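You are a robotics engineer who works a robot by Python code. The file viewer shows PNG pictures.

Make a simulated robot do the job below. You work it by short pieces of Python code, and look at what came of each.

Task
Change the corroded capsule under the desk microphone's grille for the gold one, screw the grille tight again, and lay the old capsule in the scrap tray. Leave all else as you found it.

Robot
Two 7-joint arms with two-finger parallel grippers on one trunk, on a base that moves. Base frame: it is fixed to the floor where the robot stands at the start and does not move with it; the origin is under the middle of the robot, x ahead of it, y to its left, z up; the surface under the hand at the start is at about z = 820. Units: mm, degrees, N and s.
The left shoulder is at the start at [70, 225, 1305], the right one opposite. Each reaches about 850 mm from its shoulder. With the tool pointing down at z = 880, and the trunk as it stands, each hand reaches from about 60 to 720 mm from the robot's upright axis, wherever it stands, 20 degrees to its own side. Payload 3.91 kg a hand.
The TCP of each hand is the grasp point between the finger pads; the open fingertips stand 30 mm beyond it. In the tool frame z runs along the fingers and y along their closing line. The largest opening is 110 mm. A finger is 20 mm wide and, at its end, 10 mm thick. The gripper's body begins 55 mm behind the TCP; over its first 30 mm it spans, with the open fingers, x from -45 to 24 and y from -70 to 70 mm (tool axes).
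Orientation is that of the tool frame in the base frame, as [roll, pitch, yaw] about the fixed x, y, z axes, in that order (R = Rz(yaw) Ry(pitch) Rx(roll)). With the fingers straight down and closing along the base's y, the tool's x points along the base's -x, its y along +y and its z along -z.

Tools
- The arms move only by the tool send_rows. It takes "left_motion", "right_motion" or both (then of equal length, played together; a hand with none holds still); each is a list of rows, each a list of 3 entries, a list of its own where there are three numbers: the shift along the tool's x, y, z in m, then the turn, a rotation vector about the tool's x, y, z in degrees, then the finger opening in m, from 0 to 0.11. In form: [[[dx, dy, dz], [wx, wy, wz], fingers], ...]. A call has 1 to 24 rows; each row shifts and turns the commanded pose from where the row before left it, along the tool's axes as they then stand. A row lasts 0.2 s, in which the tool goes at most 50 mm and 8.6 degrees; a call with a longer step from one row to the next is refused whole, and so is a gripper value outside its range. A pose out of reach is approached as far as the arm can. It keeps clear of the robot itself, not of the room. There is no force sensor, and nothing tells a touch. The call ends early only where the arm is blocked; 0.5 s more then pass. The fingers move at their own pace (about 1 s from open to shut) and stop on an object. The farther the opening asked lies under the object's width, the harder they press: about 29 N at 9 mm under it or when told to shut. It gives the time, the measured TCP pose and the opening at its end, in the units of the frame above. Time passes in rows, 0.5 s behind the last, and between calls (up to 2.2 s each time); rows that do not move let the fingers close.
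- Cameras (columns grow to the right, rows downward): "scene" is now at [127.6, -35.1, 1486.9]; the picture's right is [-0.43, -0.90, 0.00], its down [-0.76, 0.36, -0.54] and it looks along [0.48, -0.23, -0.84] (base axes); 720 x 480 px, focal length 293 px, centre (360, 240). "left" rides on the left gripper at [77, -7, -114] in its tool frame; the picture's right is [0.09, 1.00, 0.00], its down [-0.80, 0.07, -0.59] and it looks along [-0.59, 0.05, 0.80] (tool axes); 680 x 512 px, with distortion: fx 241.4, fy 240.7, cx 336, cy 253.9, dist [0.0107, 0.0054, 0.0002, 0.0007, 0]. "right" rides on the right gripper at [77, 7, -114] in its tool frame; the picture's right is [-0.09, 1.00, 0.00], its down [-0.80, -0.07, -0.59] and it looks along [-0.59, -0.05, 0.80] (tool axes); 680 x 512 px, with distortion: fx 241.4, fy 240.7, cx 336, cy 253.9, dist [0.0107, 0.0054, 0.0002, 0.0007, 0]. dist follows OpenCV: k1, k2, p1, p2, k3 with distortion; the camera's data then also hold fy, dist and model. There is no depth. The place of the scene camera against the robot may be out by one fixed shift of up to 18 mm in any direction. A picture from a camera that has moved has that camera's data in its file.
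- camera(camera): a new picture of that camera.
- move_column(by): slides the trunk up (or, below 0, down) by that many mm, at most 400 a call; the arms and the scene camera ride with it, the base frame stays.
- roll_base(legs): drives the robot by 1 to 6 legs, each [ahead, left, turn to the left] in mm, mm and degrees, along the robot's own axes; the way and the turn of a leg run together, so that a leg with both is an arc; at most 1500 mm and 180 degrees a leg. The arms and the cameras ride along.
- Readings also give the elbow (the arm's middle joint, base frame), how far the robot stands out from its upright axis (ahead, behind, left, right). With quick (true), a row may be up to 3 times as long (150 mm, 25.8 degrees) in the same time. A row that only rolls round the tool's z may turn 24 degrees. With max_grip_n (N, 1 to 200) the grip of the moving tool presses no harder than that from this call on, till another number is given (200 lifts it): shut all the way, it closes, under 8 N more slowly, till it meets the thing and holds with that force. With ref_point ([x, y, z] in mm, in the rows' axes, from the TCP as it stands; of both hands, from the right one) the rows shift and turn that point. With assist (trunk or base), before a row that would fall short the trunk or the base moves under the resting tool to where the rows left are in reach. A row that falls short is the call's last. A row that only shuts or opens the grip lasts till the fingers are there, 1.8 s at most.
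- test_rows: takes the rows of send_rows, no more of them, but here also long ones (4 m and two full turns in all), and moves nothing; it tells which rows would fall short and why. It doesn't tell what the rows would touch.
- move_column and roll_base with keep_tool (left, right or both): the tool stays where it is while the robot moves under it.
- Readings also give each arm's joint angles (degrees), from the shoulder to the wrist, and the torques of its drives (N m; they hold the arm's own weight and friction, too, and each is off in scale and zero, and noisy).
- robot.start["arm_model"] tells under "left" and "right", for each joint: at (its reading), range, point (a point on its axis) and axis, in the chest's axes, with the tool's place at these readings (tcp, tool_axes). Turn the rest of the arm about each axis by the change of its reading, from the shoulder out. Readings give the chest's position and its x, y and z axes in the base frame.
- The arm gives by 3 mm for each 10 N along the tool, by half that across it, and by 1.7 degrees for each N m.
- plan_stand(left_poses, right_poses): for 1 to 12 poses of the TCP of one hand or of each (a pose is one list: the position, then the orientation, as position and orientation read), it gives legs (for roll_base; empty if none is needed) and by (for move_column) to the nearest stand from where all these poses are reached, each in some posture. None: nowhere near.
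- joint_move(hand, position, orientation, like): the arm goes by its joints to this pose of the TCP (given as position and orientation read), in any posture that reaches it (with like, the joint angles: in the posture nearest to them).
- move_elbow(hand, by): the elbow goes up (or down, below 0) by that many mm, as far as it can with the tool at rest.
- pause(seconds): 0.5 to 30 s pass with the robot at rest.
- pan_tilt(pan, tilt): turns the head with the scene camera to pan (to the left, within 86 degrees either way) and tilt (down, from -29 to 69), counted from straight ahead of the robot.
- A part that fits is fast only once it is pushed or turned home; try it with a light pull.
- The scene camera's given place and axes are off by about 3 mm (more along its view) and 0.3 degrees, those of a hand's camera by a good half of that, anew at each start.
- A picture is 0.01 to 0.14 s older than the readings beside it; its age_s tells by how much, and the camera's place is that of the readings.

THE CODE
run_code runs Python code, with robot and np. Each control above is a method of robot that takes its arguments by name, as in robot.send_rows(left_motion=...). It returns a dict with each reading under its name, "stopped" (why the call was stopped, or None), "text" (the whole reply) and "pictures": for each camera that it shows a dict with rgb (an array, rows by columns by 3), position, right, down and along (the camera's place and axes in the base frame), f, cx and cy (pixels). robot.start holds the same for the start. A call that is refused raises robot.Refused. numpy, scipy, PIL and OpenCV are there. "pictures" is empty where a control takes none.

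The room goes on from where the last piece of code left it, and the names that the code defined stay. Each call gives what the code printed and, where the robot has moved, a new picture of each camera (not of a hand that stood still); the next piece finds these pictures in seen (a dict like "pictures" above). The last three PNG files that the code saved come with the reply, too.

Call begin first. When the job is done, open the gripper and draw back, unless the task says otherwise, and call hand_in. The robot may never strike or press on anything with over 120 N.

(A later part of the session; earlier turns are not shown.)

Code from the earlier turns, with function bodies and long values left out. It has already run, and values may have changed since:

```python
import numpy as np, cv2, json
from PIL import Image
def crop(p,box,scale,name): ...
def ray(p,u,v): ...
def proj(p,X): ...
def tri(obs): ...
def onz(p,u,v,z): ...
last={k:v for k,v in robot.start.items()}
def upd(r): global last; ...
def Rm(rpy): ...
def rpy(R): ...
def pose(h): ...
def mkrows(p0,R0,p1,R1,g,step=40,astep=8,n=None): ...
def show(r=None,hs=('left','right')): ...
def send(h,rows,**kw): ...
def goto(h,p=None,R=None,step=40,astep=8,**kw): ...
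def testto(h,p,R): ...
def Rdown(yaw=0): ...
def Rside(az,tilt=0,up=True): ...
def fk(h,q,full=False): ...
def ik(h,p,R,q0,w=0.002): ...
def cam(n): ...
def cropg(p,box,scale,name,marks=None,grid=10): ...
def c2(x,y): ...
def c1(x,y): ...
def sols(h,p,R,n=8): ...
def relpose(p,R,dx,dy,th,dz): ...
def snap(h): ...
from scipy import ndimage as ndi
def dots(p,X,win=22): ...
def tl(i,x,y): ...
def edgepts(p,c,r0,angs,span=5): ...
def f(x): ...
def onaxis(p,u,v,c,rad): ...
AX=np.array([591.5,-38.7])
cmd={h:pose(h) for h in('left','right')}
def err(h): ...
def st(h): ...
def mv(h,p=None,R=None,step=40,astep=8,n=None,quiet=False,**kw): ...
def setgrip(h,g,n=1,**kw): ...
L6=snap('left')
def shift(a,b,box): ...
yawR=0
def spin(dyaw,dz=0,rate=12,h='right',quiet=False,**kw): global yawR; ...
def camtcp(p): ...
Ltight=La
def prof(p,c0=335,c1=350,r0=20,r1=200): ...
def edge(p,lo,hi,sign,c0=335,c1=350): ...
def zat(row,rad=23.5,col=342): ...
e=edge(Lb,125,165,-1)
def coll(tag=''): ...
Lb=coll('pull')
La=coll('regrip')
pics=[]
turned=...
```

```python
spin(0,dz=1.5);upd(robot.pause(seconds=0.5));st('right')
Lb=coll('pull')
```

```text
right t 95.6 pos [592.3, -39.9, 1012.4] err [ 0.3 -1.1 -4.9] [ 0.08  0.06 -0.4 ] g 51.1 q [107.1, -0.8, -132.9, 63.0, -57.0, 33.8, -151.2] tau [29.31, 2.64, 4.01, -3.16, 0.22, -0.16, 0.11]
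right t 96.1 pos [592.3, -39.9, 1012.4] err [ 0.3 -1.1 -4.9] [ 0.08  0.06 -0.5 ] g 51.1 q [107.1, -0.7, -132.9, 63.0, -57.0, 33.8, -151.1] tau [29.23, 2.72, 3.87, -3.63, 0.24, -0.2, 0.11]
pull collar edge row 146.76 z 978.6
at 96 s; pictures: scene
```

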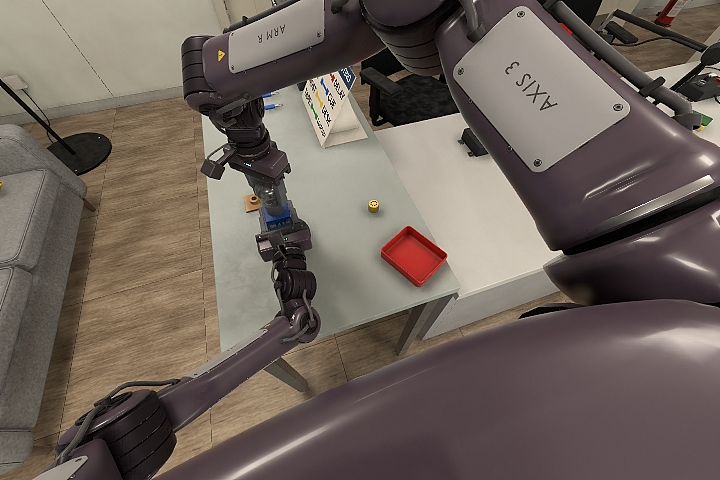

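```python
spin(0,dz=-3.5);print(cmd['right'][0])
setgrip('right',0.072)
spin(-330,rate=22)
setgrip('right',0.0)
La=coll('regrip')
spin(0,dz=1.8)
pics=[]
for i in range(11):
    spin(30,dz=0.083,rate=8);turned+=30
    p=coll((turned,yawR));pics.append(p)
    y=(yawR+6)%180
    if not(60<y<120) and zat(edge(p,100,165,-1))>976.9+turned/360*1.0+0.7: break
Image.fromarray(np.hstack([cv2.resize(p['rgb'][0:200,280:440],None,fx=1.6,fy=1.6,interpolation=cv2.INTER_CUBIC) for p in pics[-7:]])).save('a.png')
```

```text
right t 96.5 pos [592.3, -39.9, 1012.4] err [ 0.3 -1.1 -1.4] [ 0.08  0.06 -0.5 ] g 51.1 q [107.0, -0.8, -132.9, 62.8, -57.0, 33.9, -151.2] tau [24.4, 1.66, 2.57, -2.71, 0.56, -0.25, 0.02]
[ 592.    -38.8  1013.76]
right t 97.3 pos [592.0, -41.3, 1010.5] err [ 0.  -2.5 -3.3] [ 0.22  0.05 -0.  ] g 72.2 q [106.9, -0.9, -133.2, 62.7, -56.7, 33.9, -151.6] tau [26.93, 2.29, 3.5, -2.45, 0.17, -0.06, 0.13]
right t 101.0 pos [592.2, -41.1, 1010.9] err [ 0.2 -2.3 -2.9] [ 0.11 -0.26 -0.3 ] g 72.2 q [95.4, 3.8, -107.9, 54.2, -78.3, 14.2, 162.6] tau [26.92, 0.39, 4.26, -0.7, 0.07, 0.09, -0.03]
right t 102.1 pos [592.3, -41.5, 1010.8] err [ 0.3 -2.7 -3. ] [-0.07 -0.19 -0.6 ] g 50.9 q [95.3, 3.7, -107.9, 53.9, -78.4, 14.3, 162.4] tau [28.22, 1.28, 4.52, -1.07, 0.62, -0.09, -0.08]
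regrip collar edge row 146.82 z 978.6
right t 102.5 pos [592.3, -41.5, 1010.8] err [ 0.3 -2.7 -4.8] [-0.04 -0.09 -0.6 ] g 50.9 q [95.3, 3.7, -107.9, 53.9, -78.4, 14.3, 162.4] tau [30.6, 1.65, 5.1, -1.02, 0.46, -0.31, 0.07]
right t 103.7 pos [592.4, -41.0, 1010.9] err [ 0.4 -2.2 -4.7] [ 0.21 -0.07 -0.4 ] g 50.9 q [97.8, 3.0, -113.6, 55.7, -74.5, 19.2, 135.1] tau [31.06, 1.02, 4.95, -1.77, 0.72, -0.22, -0.02]
(660, 9) collar edge row 146.42 z 978.8
right t 104.8 pos [593.0, -39.6, 1009.0] err [ 1.  -0.8 -6.7] [ 0.28 -0.03 -0.3 ] g 50.9 q [101.1, 2.0, -120.4, 58.2, -69.2, 24.8, 109.2] tau [30.79, 1.5, 4.35, -2.52, 0.35, -0.58, 0.06]
(690, 39) collar edge row 146.36 z 978.8
right t 105.9 pos [592.5, -39.3, 1009.1] err [ 0.5 -0.5 -6.7] [ 0.32 -0.02 -0.4 ] g 50.9 q [104.9, 0.8, -127.3, 61.3, -62.9, 30.3, 84.3] tau [29.18, 2.18, 3.33, -2.91, -0.69, -0.21, -0.01]
(720, 69) collar edge row 149.67 z 977.7
right t 107.0 pos [592.4, -38.8, 1010.4] err [ 0.4  0.  -5.5] [0.08 0.11 0.1 ] g 50.9 q [104.6, 0.5, -127.8, 60.9, -62.5, 30.5, 54.2] tau [29.7, 2.78, 2.89, -3.79, -0.46, -0.51, -0.07]
(750, 99) collar edge row 145.28 z 979.1
right t 108.1 pos [592.0, -38.9, 1010.5] err [ 0.  -0.1 -5.5] [ 0.02  0.14 -0.4 ] g 50.9 q [104.9, 0.4, -127.9, 61.1, -62.5, 30.6, 24.7] tau [30.55, 3.14, 2.74, -3.38, -0.35, -0.62, 0.01]
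(780, 129) collar edge row 145.73 z 979.0
right t 109.3 pos [591.4, -39.7, 1010.3] err [-0.6 -0.9 -5.8] [-0.09  0.04 -0.2 ] g 50.9 q [105.4, 0.2, -128.9, 61.5, -61.6, 31.4, -4.7] tau [30.07, 2.83, 2.94, -4.07, 0.04, -0.62, 0.01]
(810, 159) collar edge row 145.33 z 979.1
right t 110.4 pos [591.3, -40.2, 1010.4] err [-0.7 -1.4 -5.7] [ 0.1   0.02 -0.2 ] g 50.9 q [105.6, 0.2, -129.3, 61.9, -61.1, 31.4, -34.4] tau [30.24, 2.73, 2.92, -4.05, 0.07, -0.52, -0.02]
(840, 189) collar edge row 145.04 z 979.2
right t 111.5 pos [591.3, -40.7, 1011.2] err [-0.7 -1.9 -5. ] [ 0.   0.  -0.2] g 50.9 q [105.6, 0.4, -128.6, 61.7, -61.9, 31.2, -64.9] tau [30.63, 2.35, 3.6, -4.43, 0.87, -0.76, -0.06]
(870, 219) collar edge row 144.79 z 979.3
right t 112.7 pos [591.6, -40.9, 1011.3] err [-0.4 -2.1 -5. ] [-0.07 -0.19 -0.2 ] g 50.9 q [105.5, 0.4, -128.8, 61.8, -61.5, 31.1, -94.7] tau [29.88, 1.61, 4.06, -3.69, 0.78, -0.27, -0.07]
(900, 249) collar edge row 148.41 z 978.1
right t 113.8 pos [592.5, -40.2, 1010.9] err [ 0.5 -1.4 -5.5] [-0.02  0.1  -0.2 ] g 50.9 q [105.2, 0.2, -129.2, 61.6, -61.0, 31.2, -124.6] tau [30.1, 2.19, 3.7, -3.17, 0.43, -0.25, 0.0]
(930, 279) collar edge row 144.1 z 979.5
right t 114.9 pos [592.9, -40.0, 1010.9] err [ 0.9 -1.2 -5.6] [ 0.13 -0.16 -0.3 ] g 50.9 q [107.7, -0.8, -133.1, 63.2, -56.9, 34.1, -151.3] tau [27.09, 0.74, 3.84, -2.04, 0.52, 0.38, -0.03]
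(960, 309) collar edge row 144.01 z 979.5
at 115 s; pictures: scene, left, a.png
```

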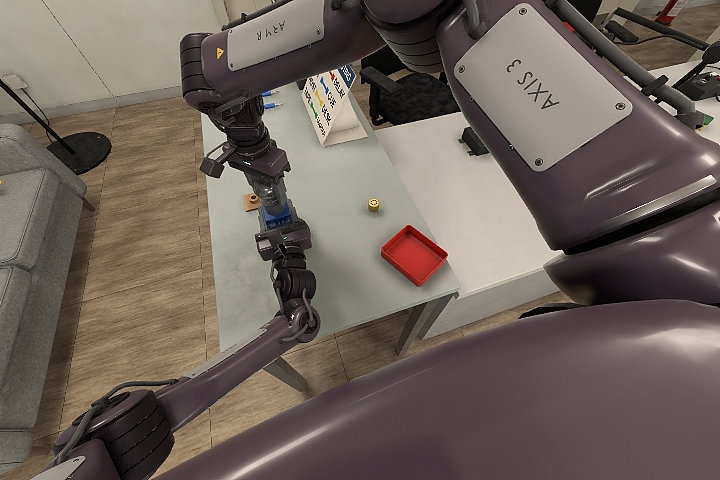

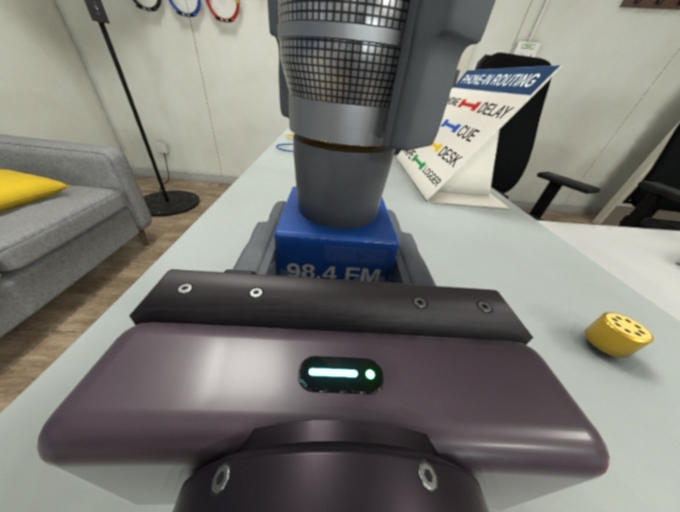

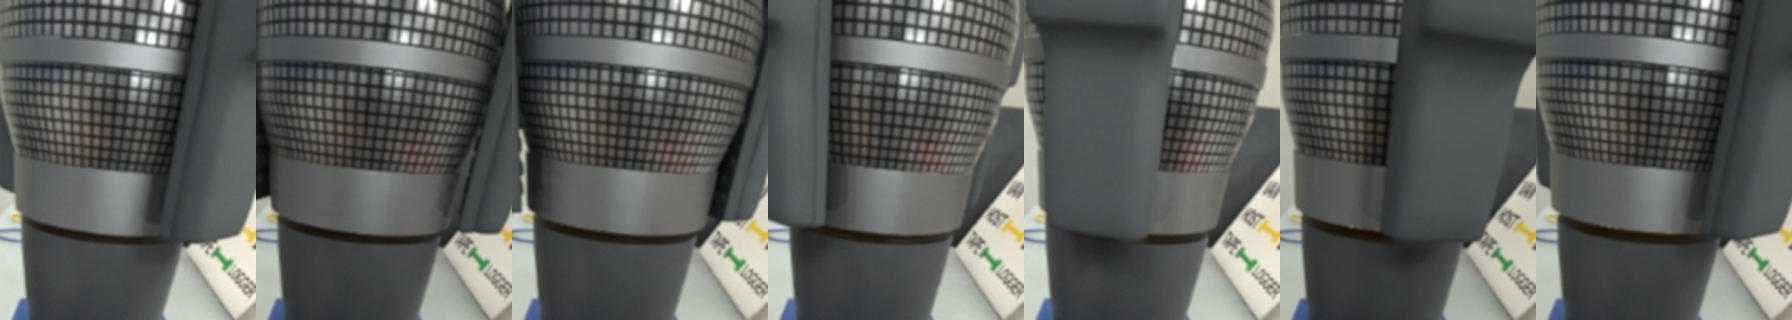

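```python
spin(0,dz=1.0);upd(robot.pause(seconds=0.5));st('right')
Lb=coll('pull');print(cmd['right'][0])
Image.fromarray(np.hstack([cv2.resize(p['rgb'][0:280,220:500],None,fx=3,fy=3,interpolation=cv2.INTER_CUBIC) for p in (Ltight,Lb)])).save('a.png')
```

```text
right t 115.2 pos [592.9, -40.0, 1010.9] err [ 0.9 -1.2 -6.6] [-0.01 -0.14 -0.1 ] g 50.9 q [107.7, -0.8, -133.1, 63.3, -56.9, 34.1, -151.3] tau [28.1, 1.49, 4.7, -2.15, 0.36, 0.4, 0.07]
right t 115.7 pos [592.9, -40.0, 1010.9] err [ 0.9 -1.2 -6.6] [-0.01 -0.14 -0.1 ] g 50.9 q [107.7, -0.7, -133.1, 63.4, -56.9, 34.1, -151.2] tau [27.63, 1.58, 4.6, -2.34, 0.39, 0.46, 0.01]
pull collar edge row 144.03 z 979.5
[ 592.     -38.8   1017.473]
at 116 s; pictures: scene, a.png
```

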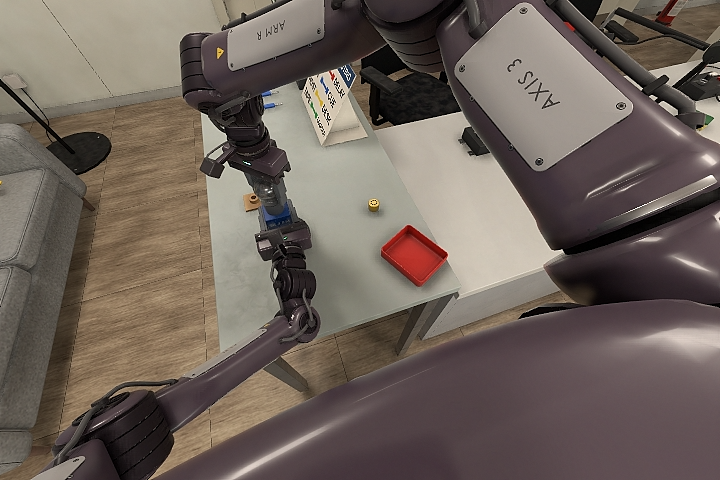

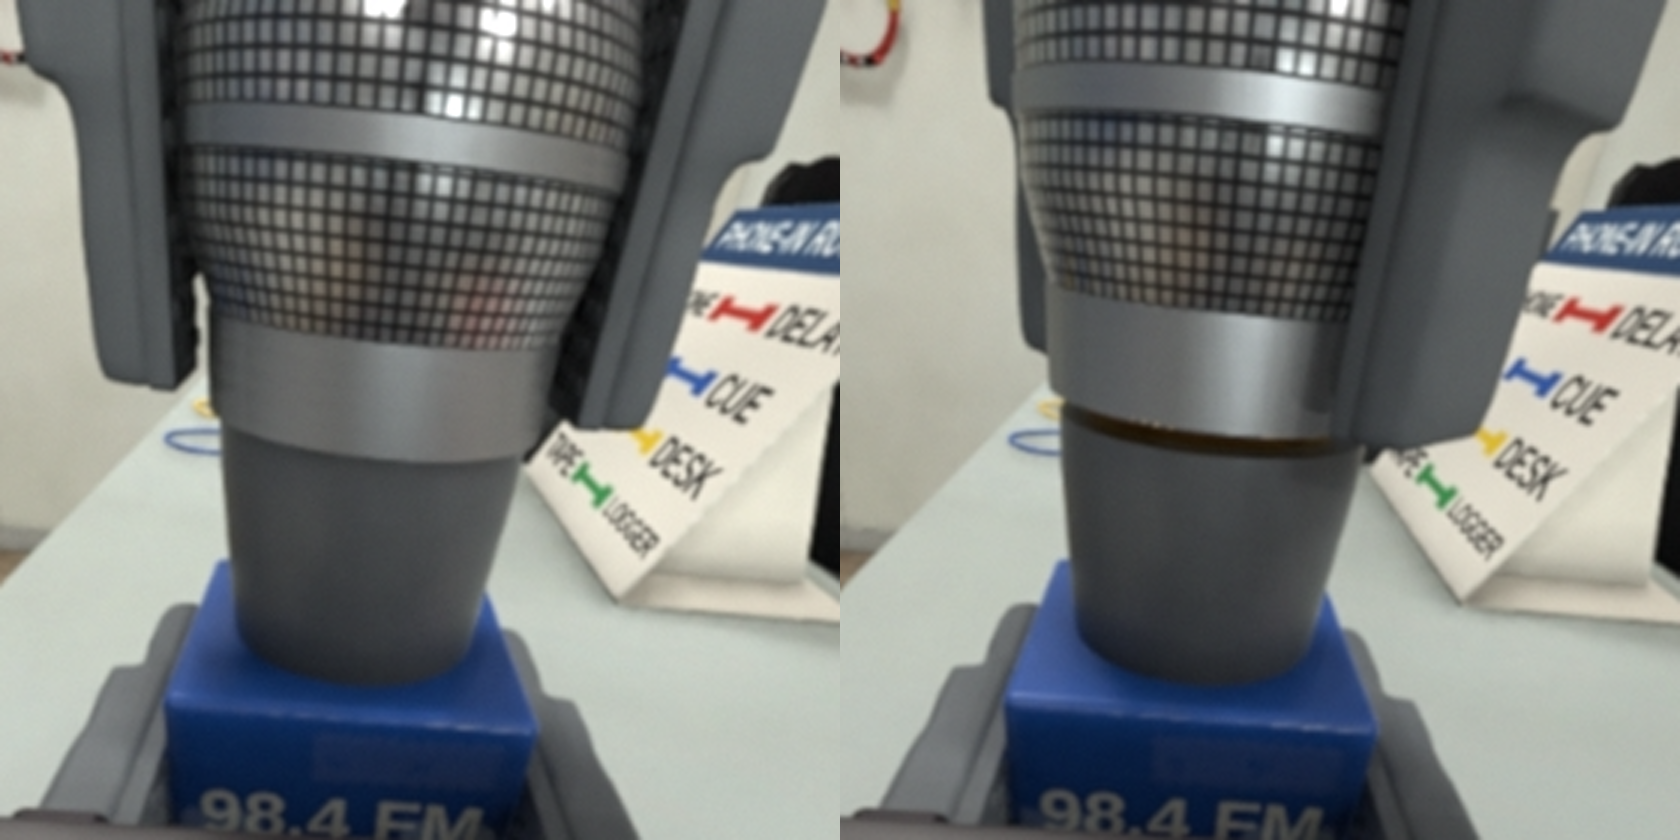

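```python
spin(0,dz=1.5);upd(robot.pause(seconds=0.5));st('right');st('left')
Lb=coll('pull');print(cmd['right'][0]);print(last['chest position'])
```

```text
right t 116.2 pos [592.9, -40.0, 1011.0] err [ 0.9 -1.2 -8. ] [-0.01 -0.14 -0.1 ] g 50.9 q [107.8, -0.7, -133.0, 63.6, -56.9, 34.0, -151.2] tau [30.88, 1.82, 5.07, -2.72, 0.12, 0.53, 0.1]
right t 116.7 pos [592.9, -40.0, 1011.0] err [ 0.9 -1.2 -8. ] [-0.01 -0.14 -0.1 ] g 50.9 q [107.8, -0.6, -133.0, 63.7, -56.9, 34.0, -151.2] tau [30.3, 1.78, 5.04, -2.79, 0.22, 0.59, 0.02]
left t 116.7 pos [592.9, -39.2, 921.4] err [ 0.6  1.2 -1.6] [ 0.01 -0.1   0.1 ] g 56.1 q [32.6, 4.5, -89.2, 60.0, 64.8, -21.9, -139.0] tau [14.34, -7.96, 4.95, 7.82, 0.44, 1.31, -0.16]
pull collar edge row 143.99 z 979.5
[ 592.     -38.8   1018.973]
[7.7, -0.5, 1303.2]
at 117 s; pictures: scene
```

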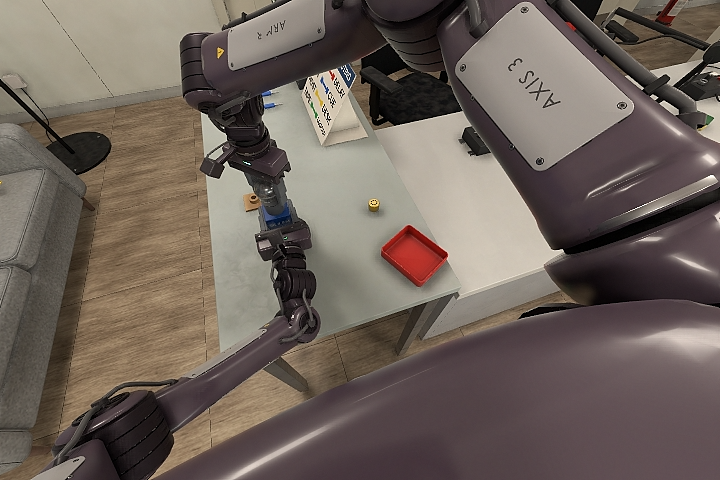

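```python
spin(0,dz=-4.0);print(cmd['right'][0])
setgrip('right',0.072)
spin(-330,rate=22)
spin(0,dz=1.5)
setgrip('right',0.0)
La=coll('regrip');Ra=snap('right')
spin(0,dz=1.8)
pics=[]
for i in range(11):
    spin(30,dz=0.083,rate=8);turned+=30
    p=coll((turned,yawR));pics.append(p)
    y=(yawR+6)%180
    if not(60<y<120) and zat(edge(p,100,165,-1))>976.9+turned/360*1.0+0.6: break
Image.fromarray(np.hstack([cv2.resize(p['rgb'][0:200,280:440],None,fx=1.6,fy=1.6,interpolation=cv2.INTER_CUBIC) for p in pics[-7:]])).save('a.png')
```

```text
right t 117.1 pos [592.8, -40.0, 1010.9] err [ 0.8 -1.2 -4.1] [-0.01 -0.14 -0.1 ] g 50.9 q [107.7, -0.8, -133.1, 63.4, -56.9, 34.1, -151.3] tau [24.3, 0.38, 3.72, -2.01, 0.52, 0.47, 0.02]
[ 592.     -38.8   1014.973]
right t 117.9 pos [592.1, -39.3, 1010.8] err [ 0.1 -0.5 -4.2] [-0.08 -0.06 -0.1 ] g 72.1 q [107.6, -0.9, -133.1, 63.3, -56.9, 34.1, -151.3] tau [25.78, 2.13, 3.09, -2.91, 0.16, 0.02, 0.03]
right t 121.6 pos [592.8, -40.3, 1011.4] err [ 0.8 -1.5 -3.6] [ 0.06 -0.13 -0.4 ] g 72.1 q [94.4, 3.6, -107.0, 53.3, -78.8, 13.3, 161.8] tau [26.98, 0.41, 4.17, -0.5, 0.07, 0.1, -0.02]
right t 122.2 pos [592.6, -40.9, 1012.1] err [ 0.6 -2.1 -4.4] [ 0.02 -0.22 -0.3 ] g 72.1 q [94.6, 3.9, -106.9, 53.8, -78.9, 13.2, 161.9] tau [27.38, 0.13, 4.18, -0.55, 0.09, 0.08, -0.03]
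right t 123.6 pos [592.6, -40.4, 1012.5] err [ 0.6 -1.6 -4. ] [-0.04 -0.09 -0.3 ] g 51.2 q [96.5, 3.4, -109.7, 54.6, -77.6, 16.2, 163.1] tau [25.78, 0.6, 3.7, -1.16, 0.45, -0.27, -0.03]
regrip collar edge row 144.17 z 979.5
right t 124.0 pos [592.6, -40.4, 1012.5] err [ 0.6 -1.6 -5.8] [-0.04 -0.09 -0.3 ] g 51.2 q [96.5, 3.4, -109.6, 54.6, -77.7, 16.1, 163.1] tau [29.94, 1.41, 4.83, -1.03, 0.28, -0.24, 0.08]
right t 125.2 pos [591.6, -39.8, 1011.8] err [-0.4 -1.  -6.6] [ 0.   0.  -0.1] g 51.2 q [98.5, 2.9, -114.0, 56.0, -74.7, 19.9, 135.2] tau [30.95, 0.92, 4.89, -1.75, 0.98, -0.18, -0.01]
(990, 9) collar edge row 143.71 z 979.6
right t 126.6 pos [591.7, -39.8, 1011.9] err [-0.3 -1.  -6.5] [ 0.   0.  -0.1] g 51.2 q [100.9, 2.0, -119.9, 58.0, -69.9, 24.5, 108.5] tau [30.81, 1.42, 4.34, -2.68, 0.61, -0.37, -0.03]
(1020, 39) collar edge row 143.31 z 979.7
right t 127.7 pos [591.6, -39.8, 1012.0] err [-0.4 -1.  -6.5] [ 0.09 -0.04 -0.4 ] g 51.2 q [104.0, 0.7, -126.3, 60.4, -64.1, 29.3, 83.4] tau [30.01, 1.96, 4.43, -2.75, 0.49, -0.08, -0.06]
(1050, 69) collar edge row 144.04 z 979.5
right t 128.8 pos [591.6, -39.7, 1012.1] err [-0.4 -0.9 -6.5] [-0.02  0.1  -0.3 ] g 51.2 q [105.2, 0.5, -127.5, 61.1, -63.1, 30.6, 54.3] tau [29.93, 2.28, 4.25, -3.49, 0.47, -0.21, -0.02]
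(1080, 99) collar edge row 142.86 z 979.9
right t 129.9 pos [591.7, -40.2, 1012.2] err [-0.3 -1.4 -6.5] [ 0.06 -0.08 -0.3 ] g 51.2 q [105.5, 0.7, -128.2, 61.8, -62.0, 30.8, 25.0] tau [27.43, 1.72, 3.23, -2.71, 0.12, -0.12, 0.02]
(1110, 129) collar edge row 142.51 z 980.0
right t 131.0 pos [593.0, -40.6, 1013.1] err [ 1.  -1.8 -5.7] [ 0.02 -0.22 -0.1 ] g 51.2 q [106.1, 0.1, -129.7, 62.1, -60.5, 31.7, -3.9] tau [27.66, 1.87, 3.24, -2.58, 0.27, -0.24, 0.05]
(1140, 159) collar edge row 141.0 z 980.5
right t 132.1 pos [593.1, -40.8, 1013.3] err [ 1.1 -2.  -5.6] [-0.02  0.1   0.  ] g 51.2 q [106.0, -0.1, -130.0, 61.8, -60.4, 32.2, -34.2] tau [26.82, 1.92, 3.13, -3.09, 0.07, -0.25, 0.1]
(1170, 189) collar edge row 140.02 z 980.8
at 132 s; pictures: scene, right, left, a.png
```

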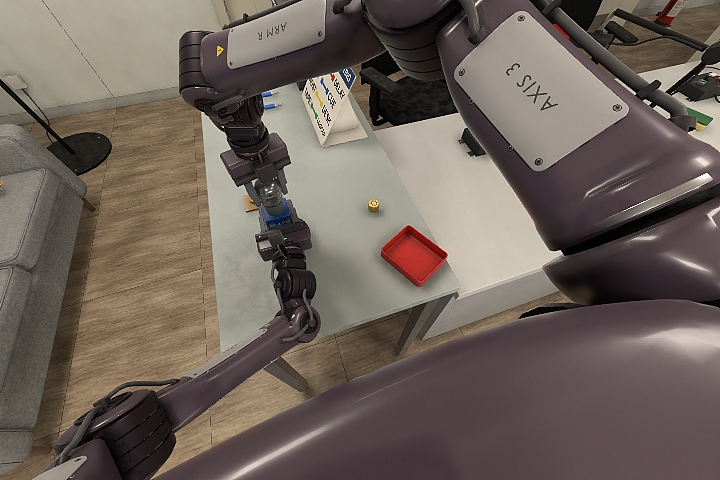

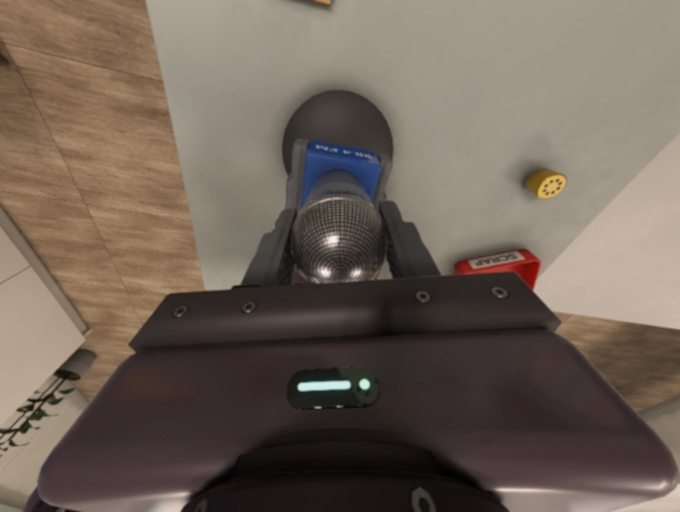

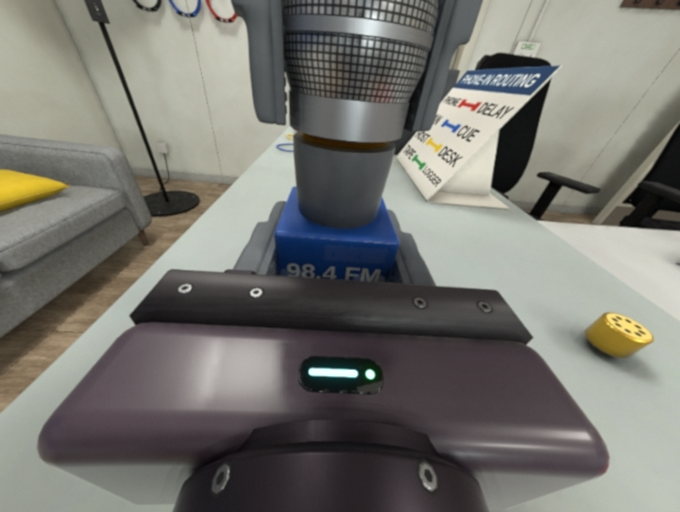

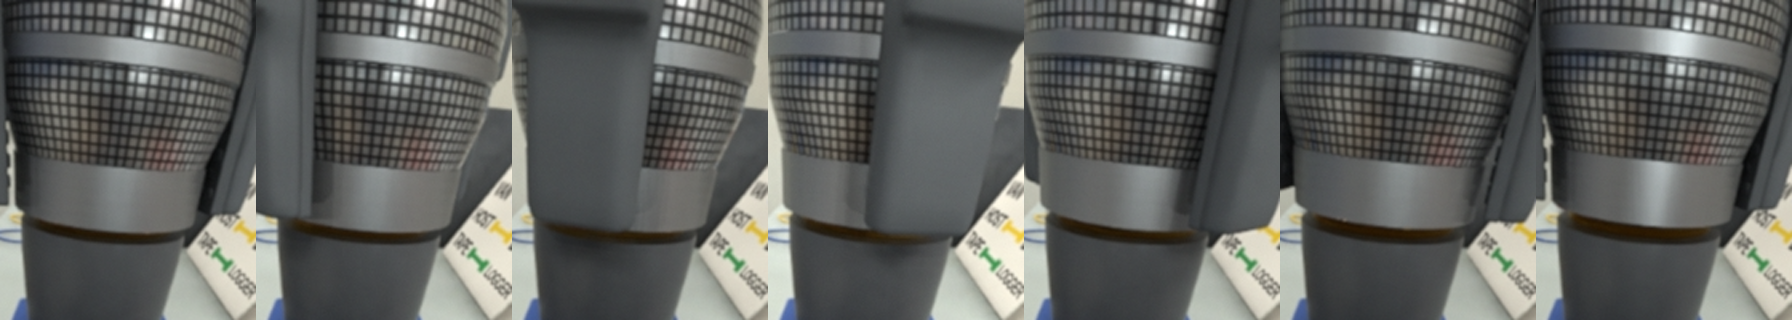

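```python
Lfree=coll('free');Rfree=snap('right')
mv('right',cmd['right'][0]+[0,0,5],n=3)
Lb=coll('lift');st('left')
Image.fromarray(np.hstack([cv2.resize(p['rgb'][0:280,220:500],None,fx=3,fy=3,interpolation=cv2.INTER_CUBIC) for p in (Lfree,Lb)])).save('a.png')
```

```text
free collar edge row 140.02 z 980.8
right t 133.0 pos [593.2, -41.1, 1019.0] err [ 1.2 -2.3 -4.9] [ 0.1   0.02 -0.3 ] g 51.2 q [106.7, 0.1, -129.8, 62.2, -60.9, 32.4, -34.1] tau [26.97, 1.37, 3.45, -2.78, 0.09, 0.05, -0.03]
lift collar edge row 122.75 z 986.0
left t 133.0 pos [591.8, -38.8, 923.2] err [-0.5  1.6  0.2] [ 0.  -0.   0.1] g 55.9 q [32.5, 4.1, -89.1, 59.0, 64.6, -21.5, -138.5] tau [14.17, -8.79, 5.39, 7.86, 0.88, 1.51, -0.14]
at 133 s; pictures: scene, right, a.png
```

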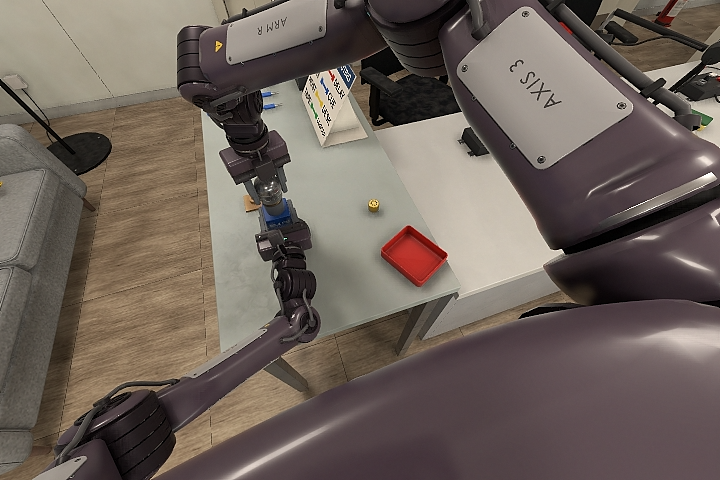

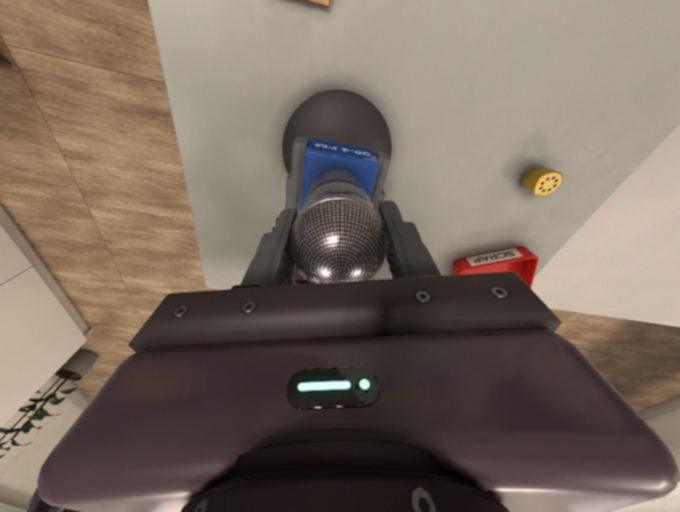

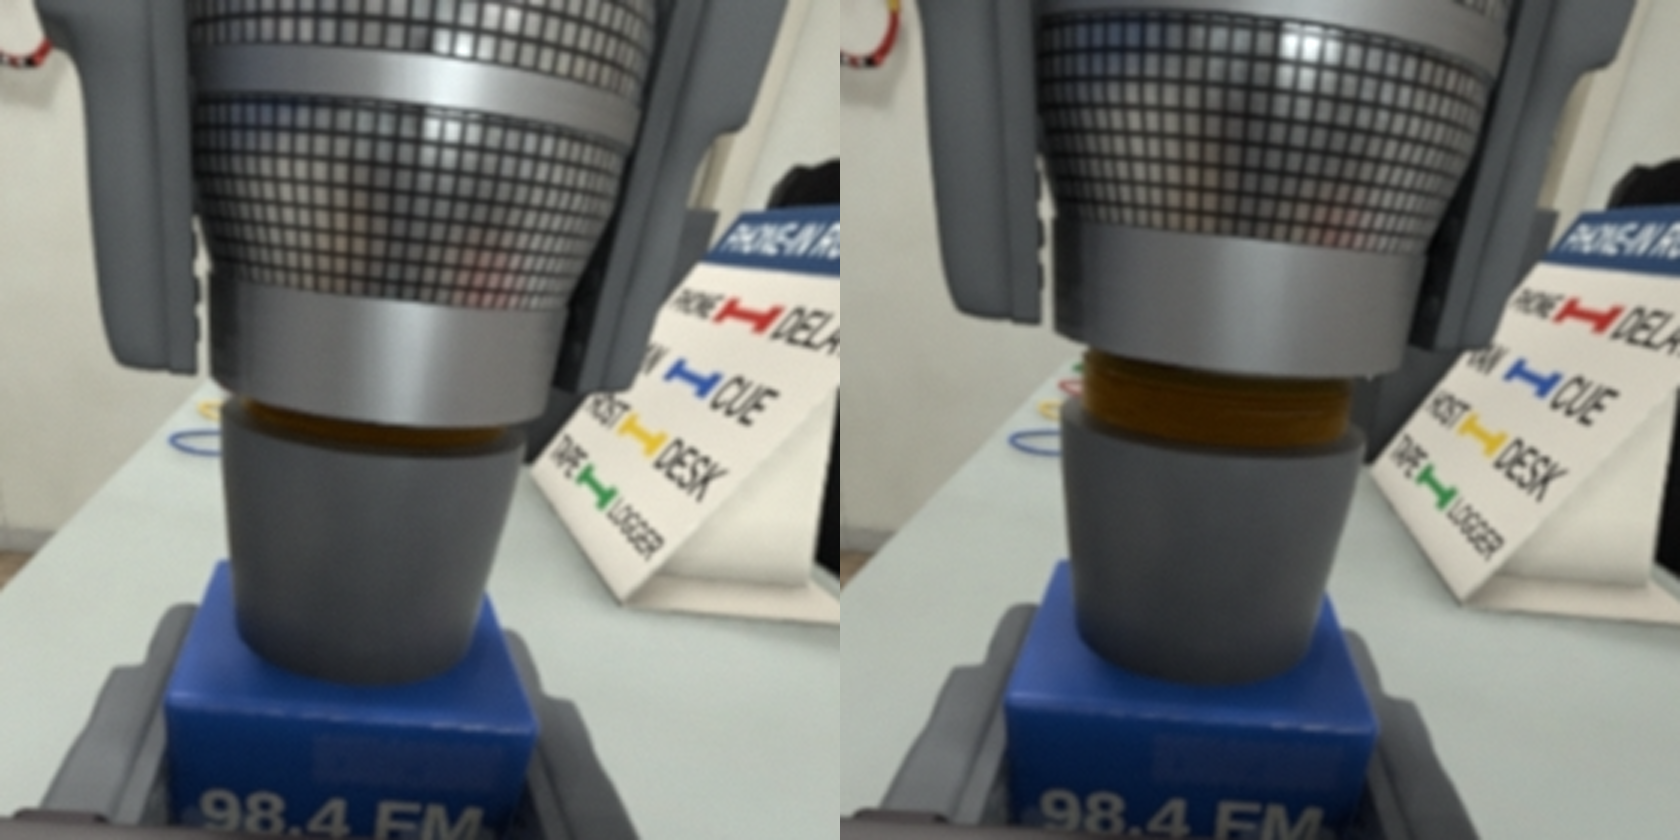

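```python
Llift5=Lb;cmd_lift5=cmd['right'][0].copy()
mv('right',cmd['right'][0]+[0,0,15],step=4)
Lc=snap('left')
mv('right',cmd['right'][0]+[0,0,40],step=10)
Ld=snap('left')
Image.fromarray(np.hstack([cv2.resize(p['rgb'][0:280,220:500],None,fx=3,fy=3,interpolation=cv2.INTER_CUBIC) for p in (Lc,Ld)])).save('a.png')
```

```text
right t 134.1 pos [592.5, -41.1, 1033.9] err [ 0.5 -2.3 -5. ] [ 0.1   0.02 -0.2 ] g 51.2 q [108.3, 0.2, -129.3, 62.6, -62.0, 33.4, -34.3] tau [26.4, 1.49, 3.78, -2.75, 0.09, 0.03, -0.02]
right t 135.4 pos [591.3, -40.5, 1072.7] err [-0.7 -1.7 -6.2] [ 0.1   0.02 -0.3 ] g 51.2 q [112.5, 0.5, -128.2, 63.3, -65.0, 36.5, -35.5] tau [26.9, 1.88, 3.42, -2.98, 0.07, 0.06, -0.01]
at 135 s; pictures: scene, right, a.png
```

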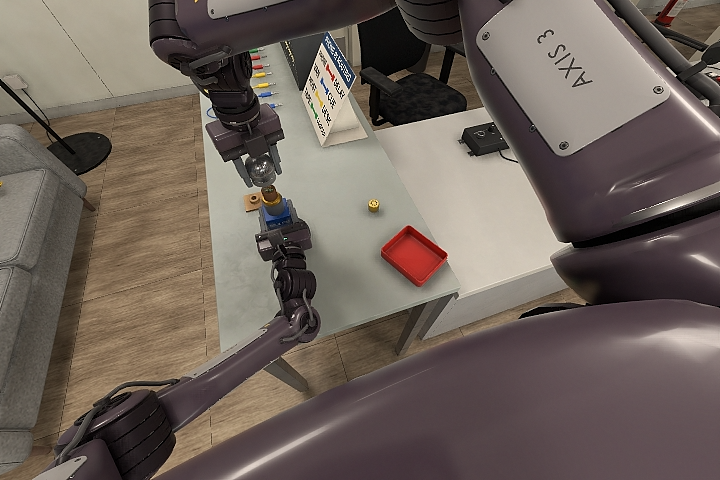

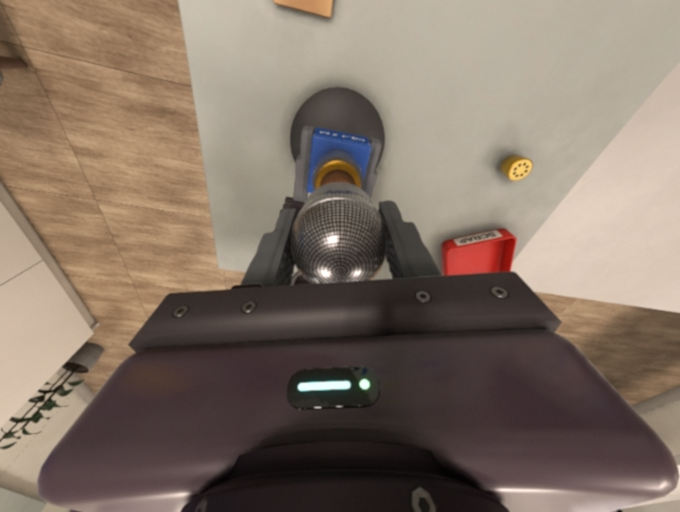

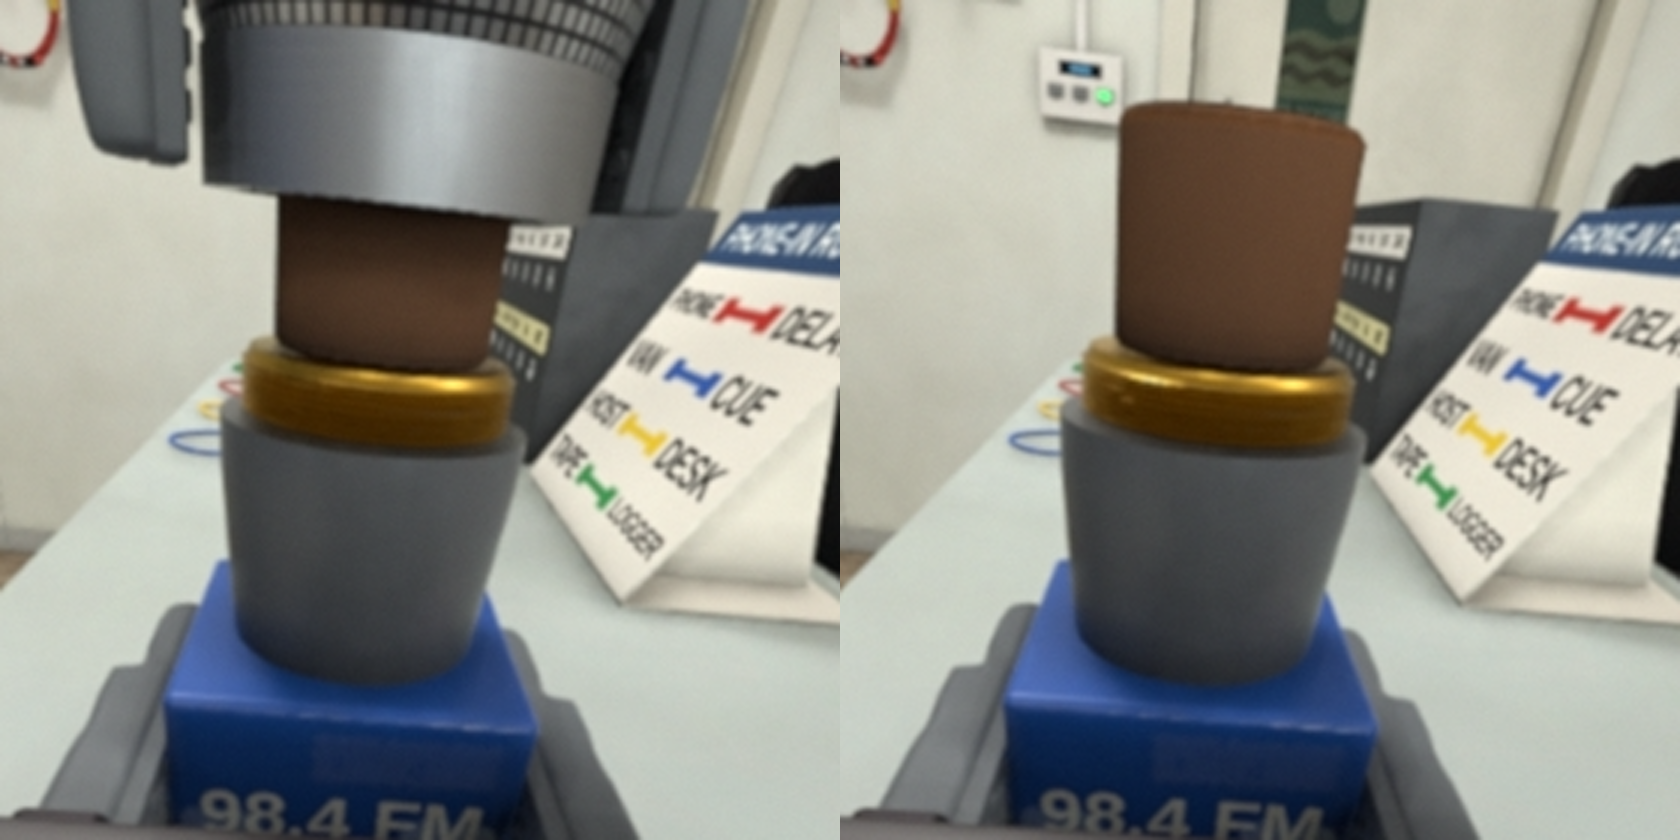

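```python
Lold=Ld;cmd_up=cmd['right'][0].copy();yaw_up=yawR
mv('right',[610,-200,1085],step=35)
spin(-90,rate=15)
mv('right',[610,-200,885],step=30)
Ra=snap('right');La=snap('left')
cropg(La,(500,150,680,400),4,'a.png')
```

```text
right t 137.0 pos [609.7, -200.7, 1079.2] err [-0.3 -0.7 -5.8] [ 0.1   0.02 -0.2 ] g 51.2 q [114.6, 19.7, -131.8, 68.1, -67.3, 33.2, -52.3] tau [26.96, -0.42, 3.87, -2.79, 0.05, -0.04, 0.1]
right t 138.7 pos [609.3, -202.4, 1077.9] err [-0.7 -2.4 -7.1] [ 0.13 -0.18 -0.1 ] g 51.2 q [109.8, 22.5, -120.9, 65.3, -76.2, 25.9, 32.3] tau [26.49, -0.01, 4.87, -1.69, 0.27, -0.09, 0.05]
right t 140.5 pos [610.5, -202.3, 878.5] err [ 0.5 -2.3 -6.5] [ 0.13 -0.18 -0.1 ] g 51.2 q [86.3, 16.3, -124.7, 50.7, -58.4, 18.5, 32.0] tau [27.81, 0.9, 3.55, -0.95, 0.1, -0.08, 0.11]
at 140 s; pictures: scene, right, left, a.png
```

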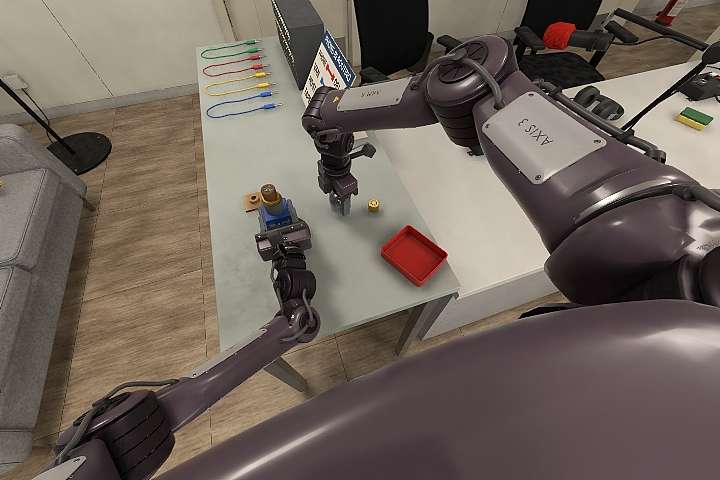

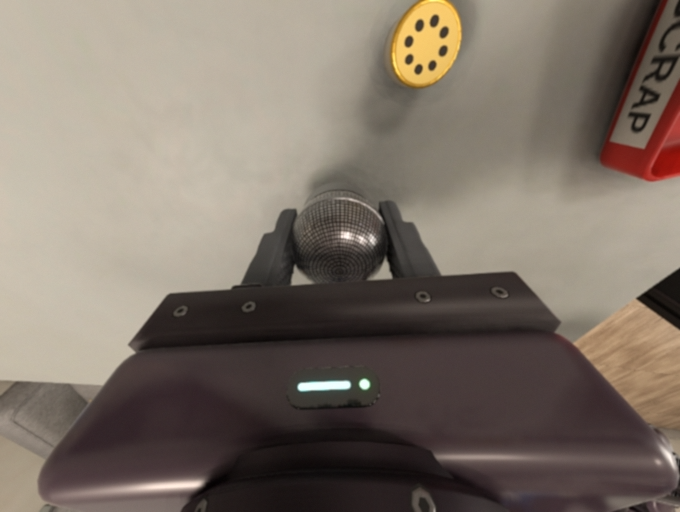

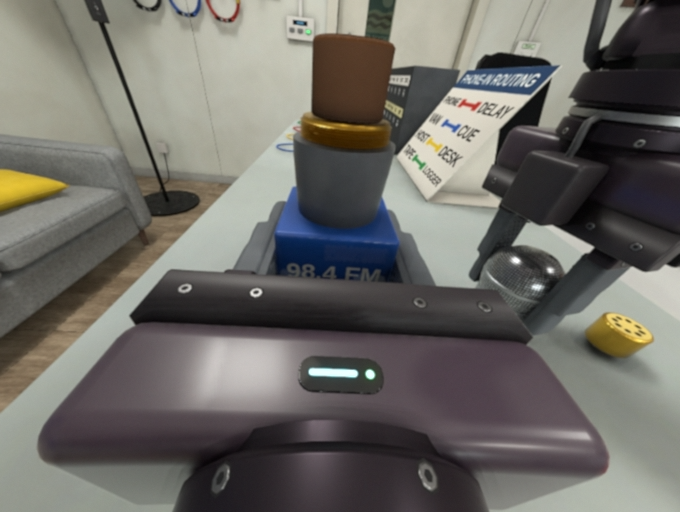

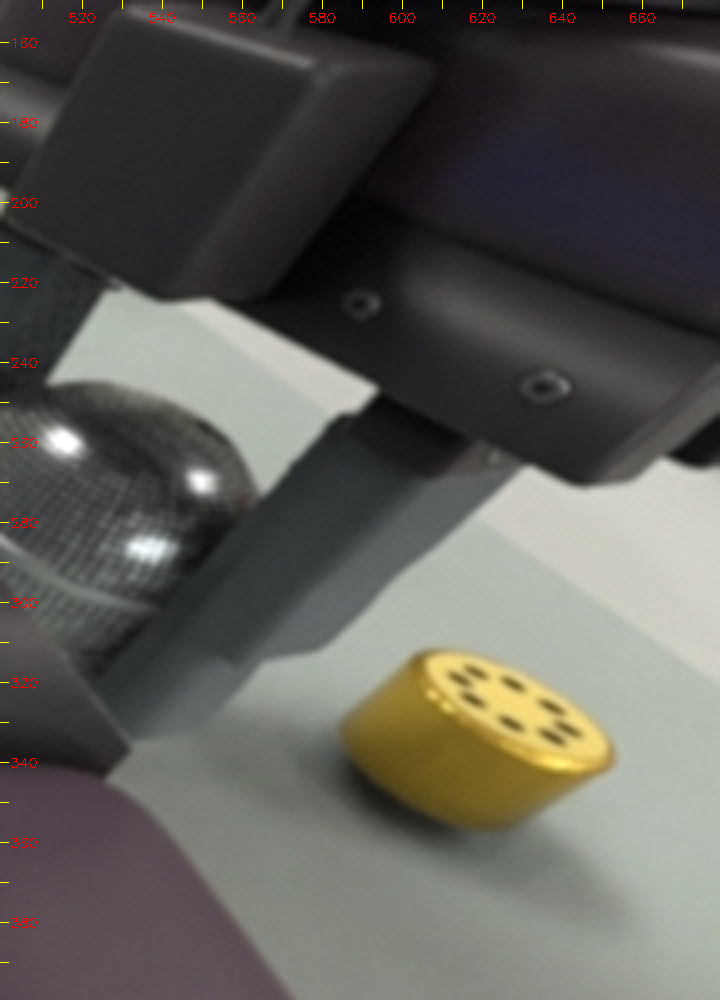

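```python
def probe(h,nsteps,step,box,stopfrac=0.35,direc=(0,0,-1)):
    prev=snap(h);ref=None
    for i in range(nsteps):
        mv(h,cmd[h][0]+np.array(direc)*step,n=1,quiet=True);upd(robot.pause(seconds=0.5))
        p=snap(h);s,cc=shift(prev,p,box);m=np.linalg.norm(s);prev=p
        print(i,'cmd z',cmd[h][0][2].round(1),'read',last[h+'_position'],'shift',s,round(m,2),'tau',last[h+'_joint torques'][:6])
        if ref is None: ref=m
        elif m<stopfrac*ref: return True
    return False
mv('right',cmd['right'][0]+[0,0,-16],step=8)
print(probe('right',10,1.5,(625,40,678,150)))
```

```text
right t 141.5 pos [610.5, -201.6, 862.5] err [ 0.5 -1.6 -6.5] [ 0.11 -0.08 -0.1 ] g 51.2 q [84.1, 15.0, -125.1, 47.9, -57.2, 18.8, 31.4] tau [28.21, 0.85, 3.29, -1.07, 0.13, -0.01, 0.04]
0 cmd z 867.5 read [611.5, -202.2, 860.3] shift [1.92 0.15] 1.93 tau [27.84, 0.18, 3.11, -1.25, 0.13, -0.02]
1 cmd z 866.0 read [611.4, -201.5, 858.1] shift [ 5.38 -0.48] 5.4 tau [27.65, 0.17, 3.25, -1.14, 0.15, 0.0]
2 cmd z 864.5 read [610.3, -202.2, 858.0] shift [2.05 0.24] 2.06 tau [27.68, 0.41, 3.21, -1.11, 0.12, 0.0]
3 cmd z 863.0 read [610.9, -202.6, 856.3] shift [2.8 1.6] 3.22 tau [27.66, 0.48, 3.1, -0.98, 0.17, -0.01]
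4 cmd z 861.5 read [610.7, -201.2, 855.6] shift [ 4.22 -0.71] 4.28 tau [28.06, 0.74, 3.03, -1.17, 0.16, -0.02]
5 cmd z 860.0 read [611.0, -202.8, 854.1] shift [1.43 6.32] 6.48 tau [27.96, 0.64, 3.01, -1.23, 0.15, -0.02]
6 cmd z 858.5 read [609.9, -200.5, 852.1] shift [0.88 2.89] 3.02 tau [27.88, 0.5, 2.98, -1.34, 0.16, -0.01]
7 cmd z 857.0 read [611.4, -202.2, 851.7] shift [0.27 5.05] 5.06 tau [26.87, 0.72, 2.82, -0.93, 0.17, 0.05]
8 cmd z 855.5 read [611.4, -202.1, 851.7] shift [-0.18 -0.03] 0.18 tau [24.02, 0.25, 2.63, -0.81, 0.22, 0.02]
True
at 150 s; pictures: scene, right
```

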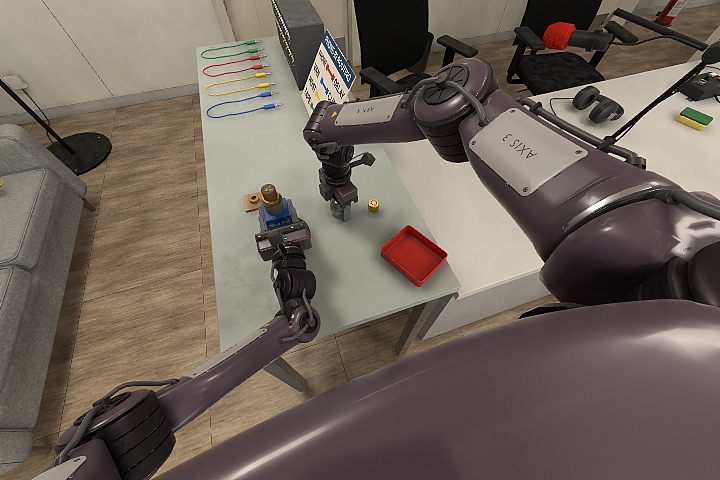

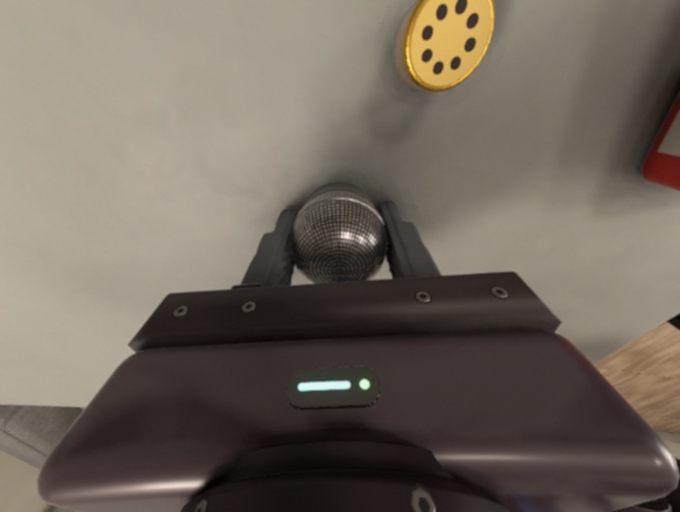

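```python
mv('right',cmd['right'][0]+[0,0,1.2],n=1)
Rg_hold=snap('right')
cmd_park=cmd['right'][0].copy();yaw_park=yawR
setgrip('right',0.075)
Rg_open=snap('right')
mv('right',cmd['right'][0]+[0,0,70],step=15)
Ra=snap('right');La=snap('left')
Image.fromarray(np.hstack([cv2.resize(p['rgb'][140:290,260:420],None,fx=4,fy=4,interpolation=cv2.INTER_CUBIC) for p in (Rg_hold,Rg_open,Ra)])).save('b.png')
```

```text
right t 150.8 pos [611.4, -202.1, 851.7] err [ 1.4 -2.1 -5. ] [ 0.02 -0.1  -0.1 ] g 51.2 q [82.5, 13.8, -125.5, 45.3, -56.5, 19.3, 30.9] tau [25.92, 0.52, 2.9, -0.58, 0.18, 0.03, 0.11]
right t 151.6 pos [610.0, -200.7, 850.1] err [ 0.  -0.7 -6.6] [ 0.1   0.02 -0.1 ] g 75.1 q [82.4, 13.8, -125.6, 45.3, -56.4, 19.3, 30.9] tau [27.99, 0.86, 3.14, -0.93, 0.25, -0.07, 0.05]
right t 153.0 pos [609.7, -201.9, 920.5] err [-0.3 -1.9 -6.2] [ 0.02 -0.1  -0.1 ] g 75.1 q [91.0, 19.2, -122.0, 56.1, -63.1, 17.6, 32.1] tau [27.69, 0.55, 4.09, -1.03, 0.12, -0.02, 0.08]
at 153 s; pictures: scene, right, b.png
```

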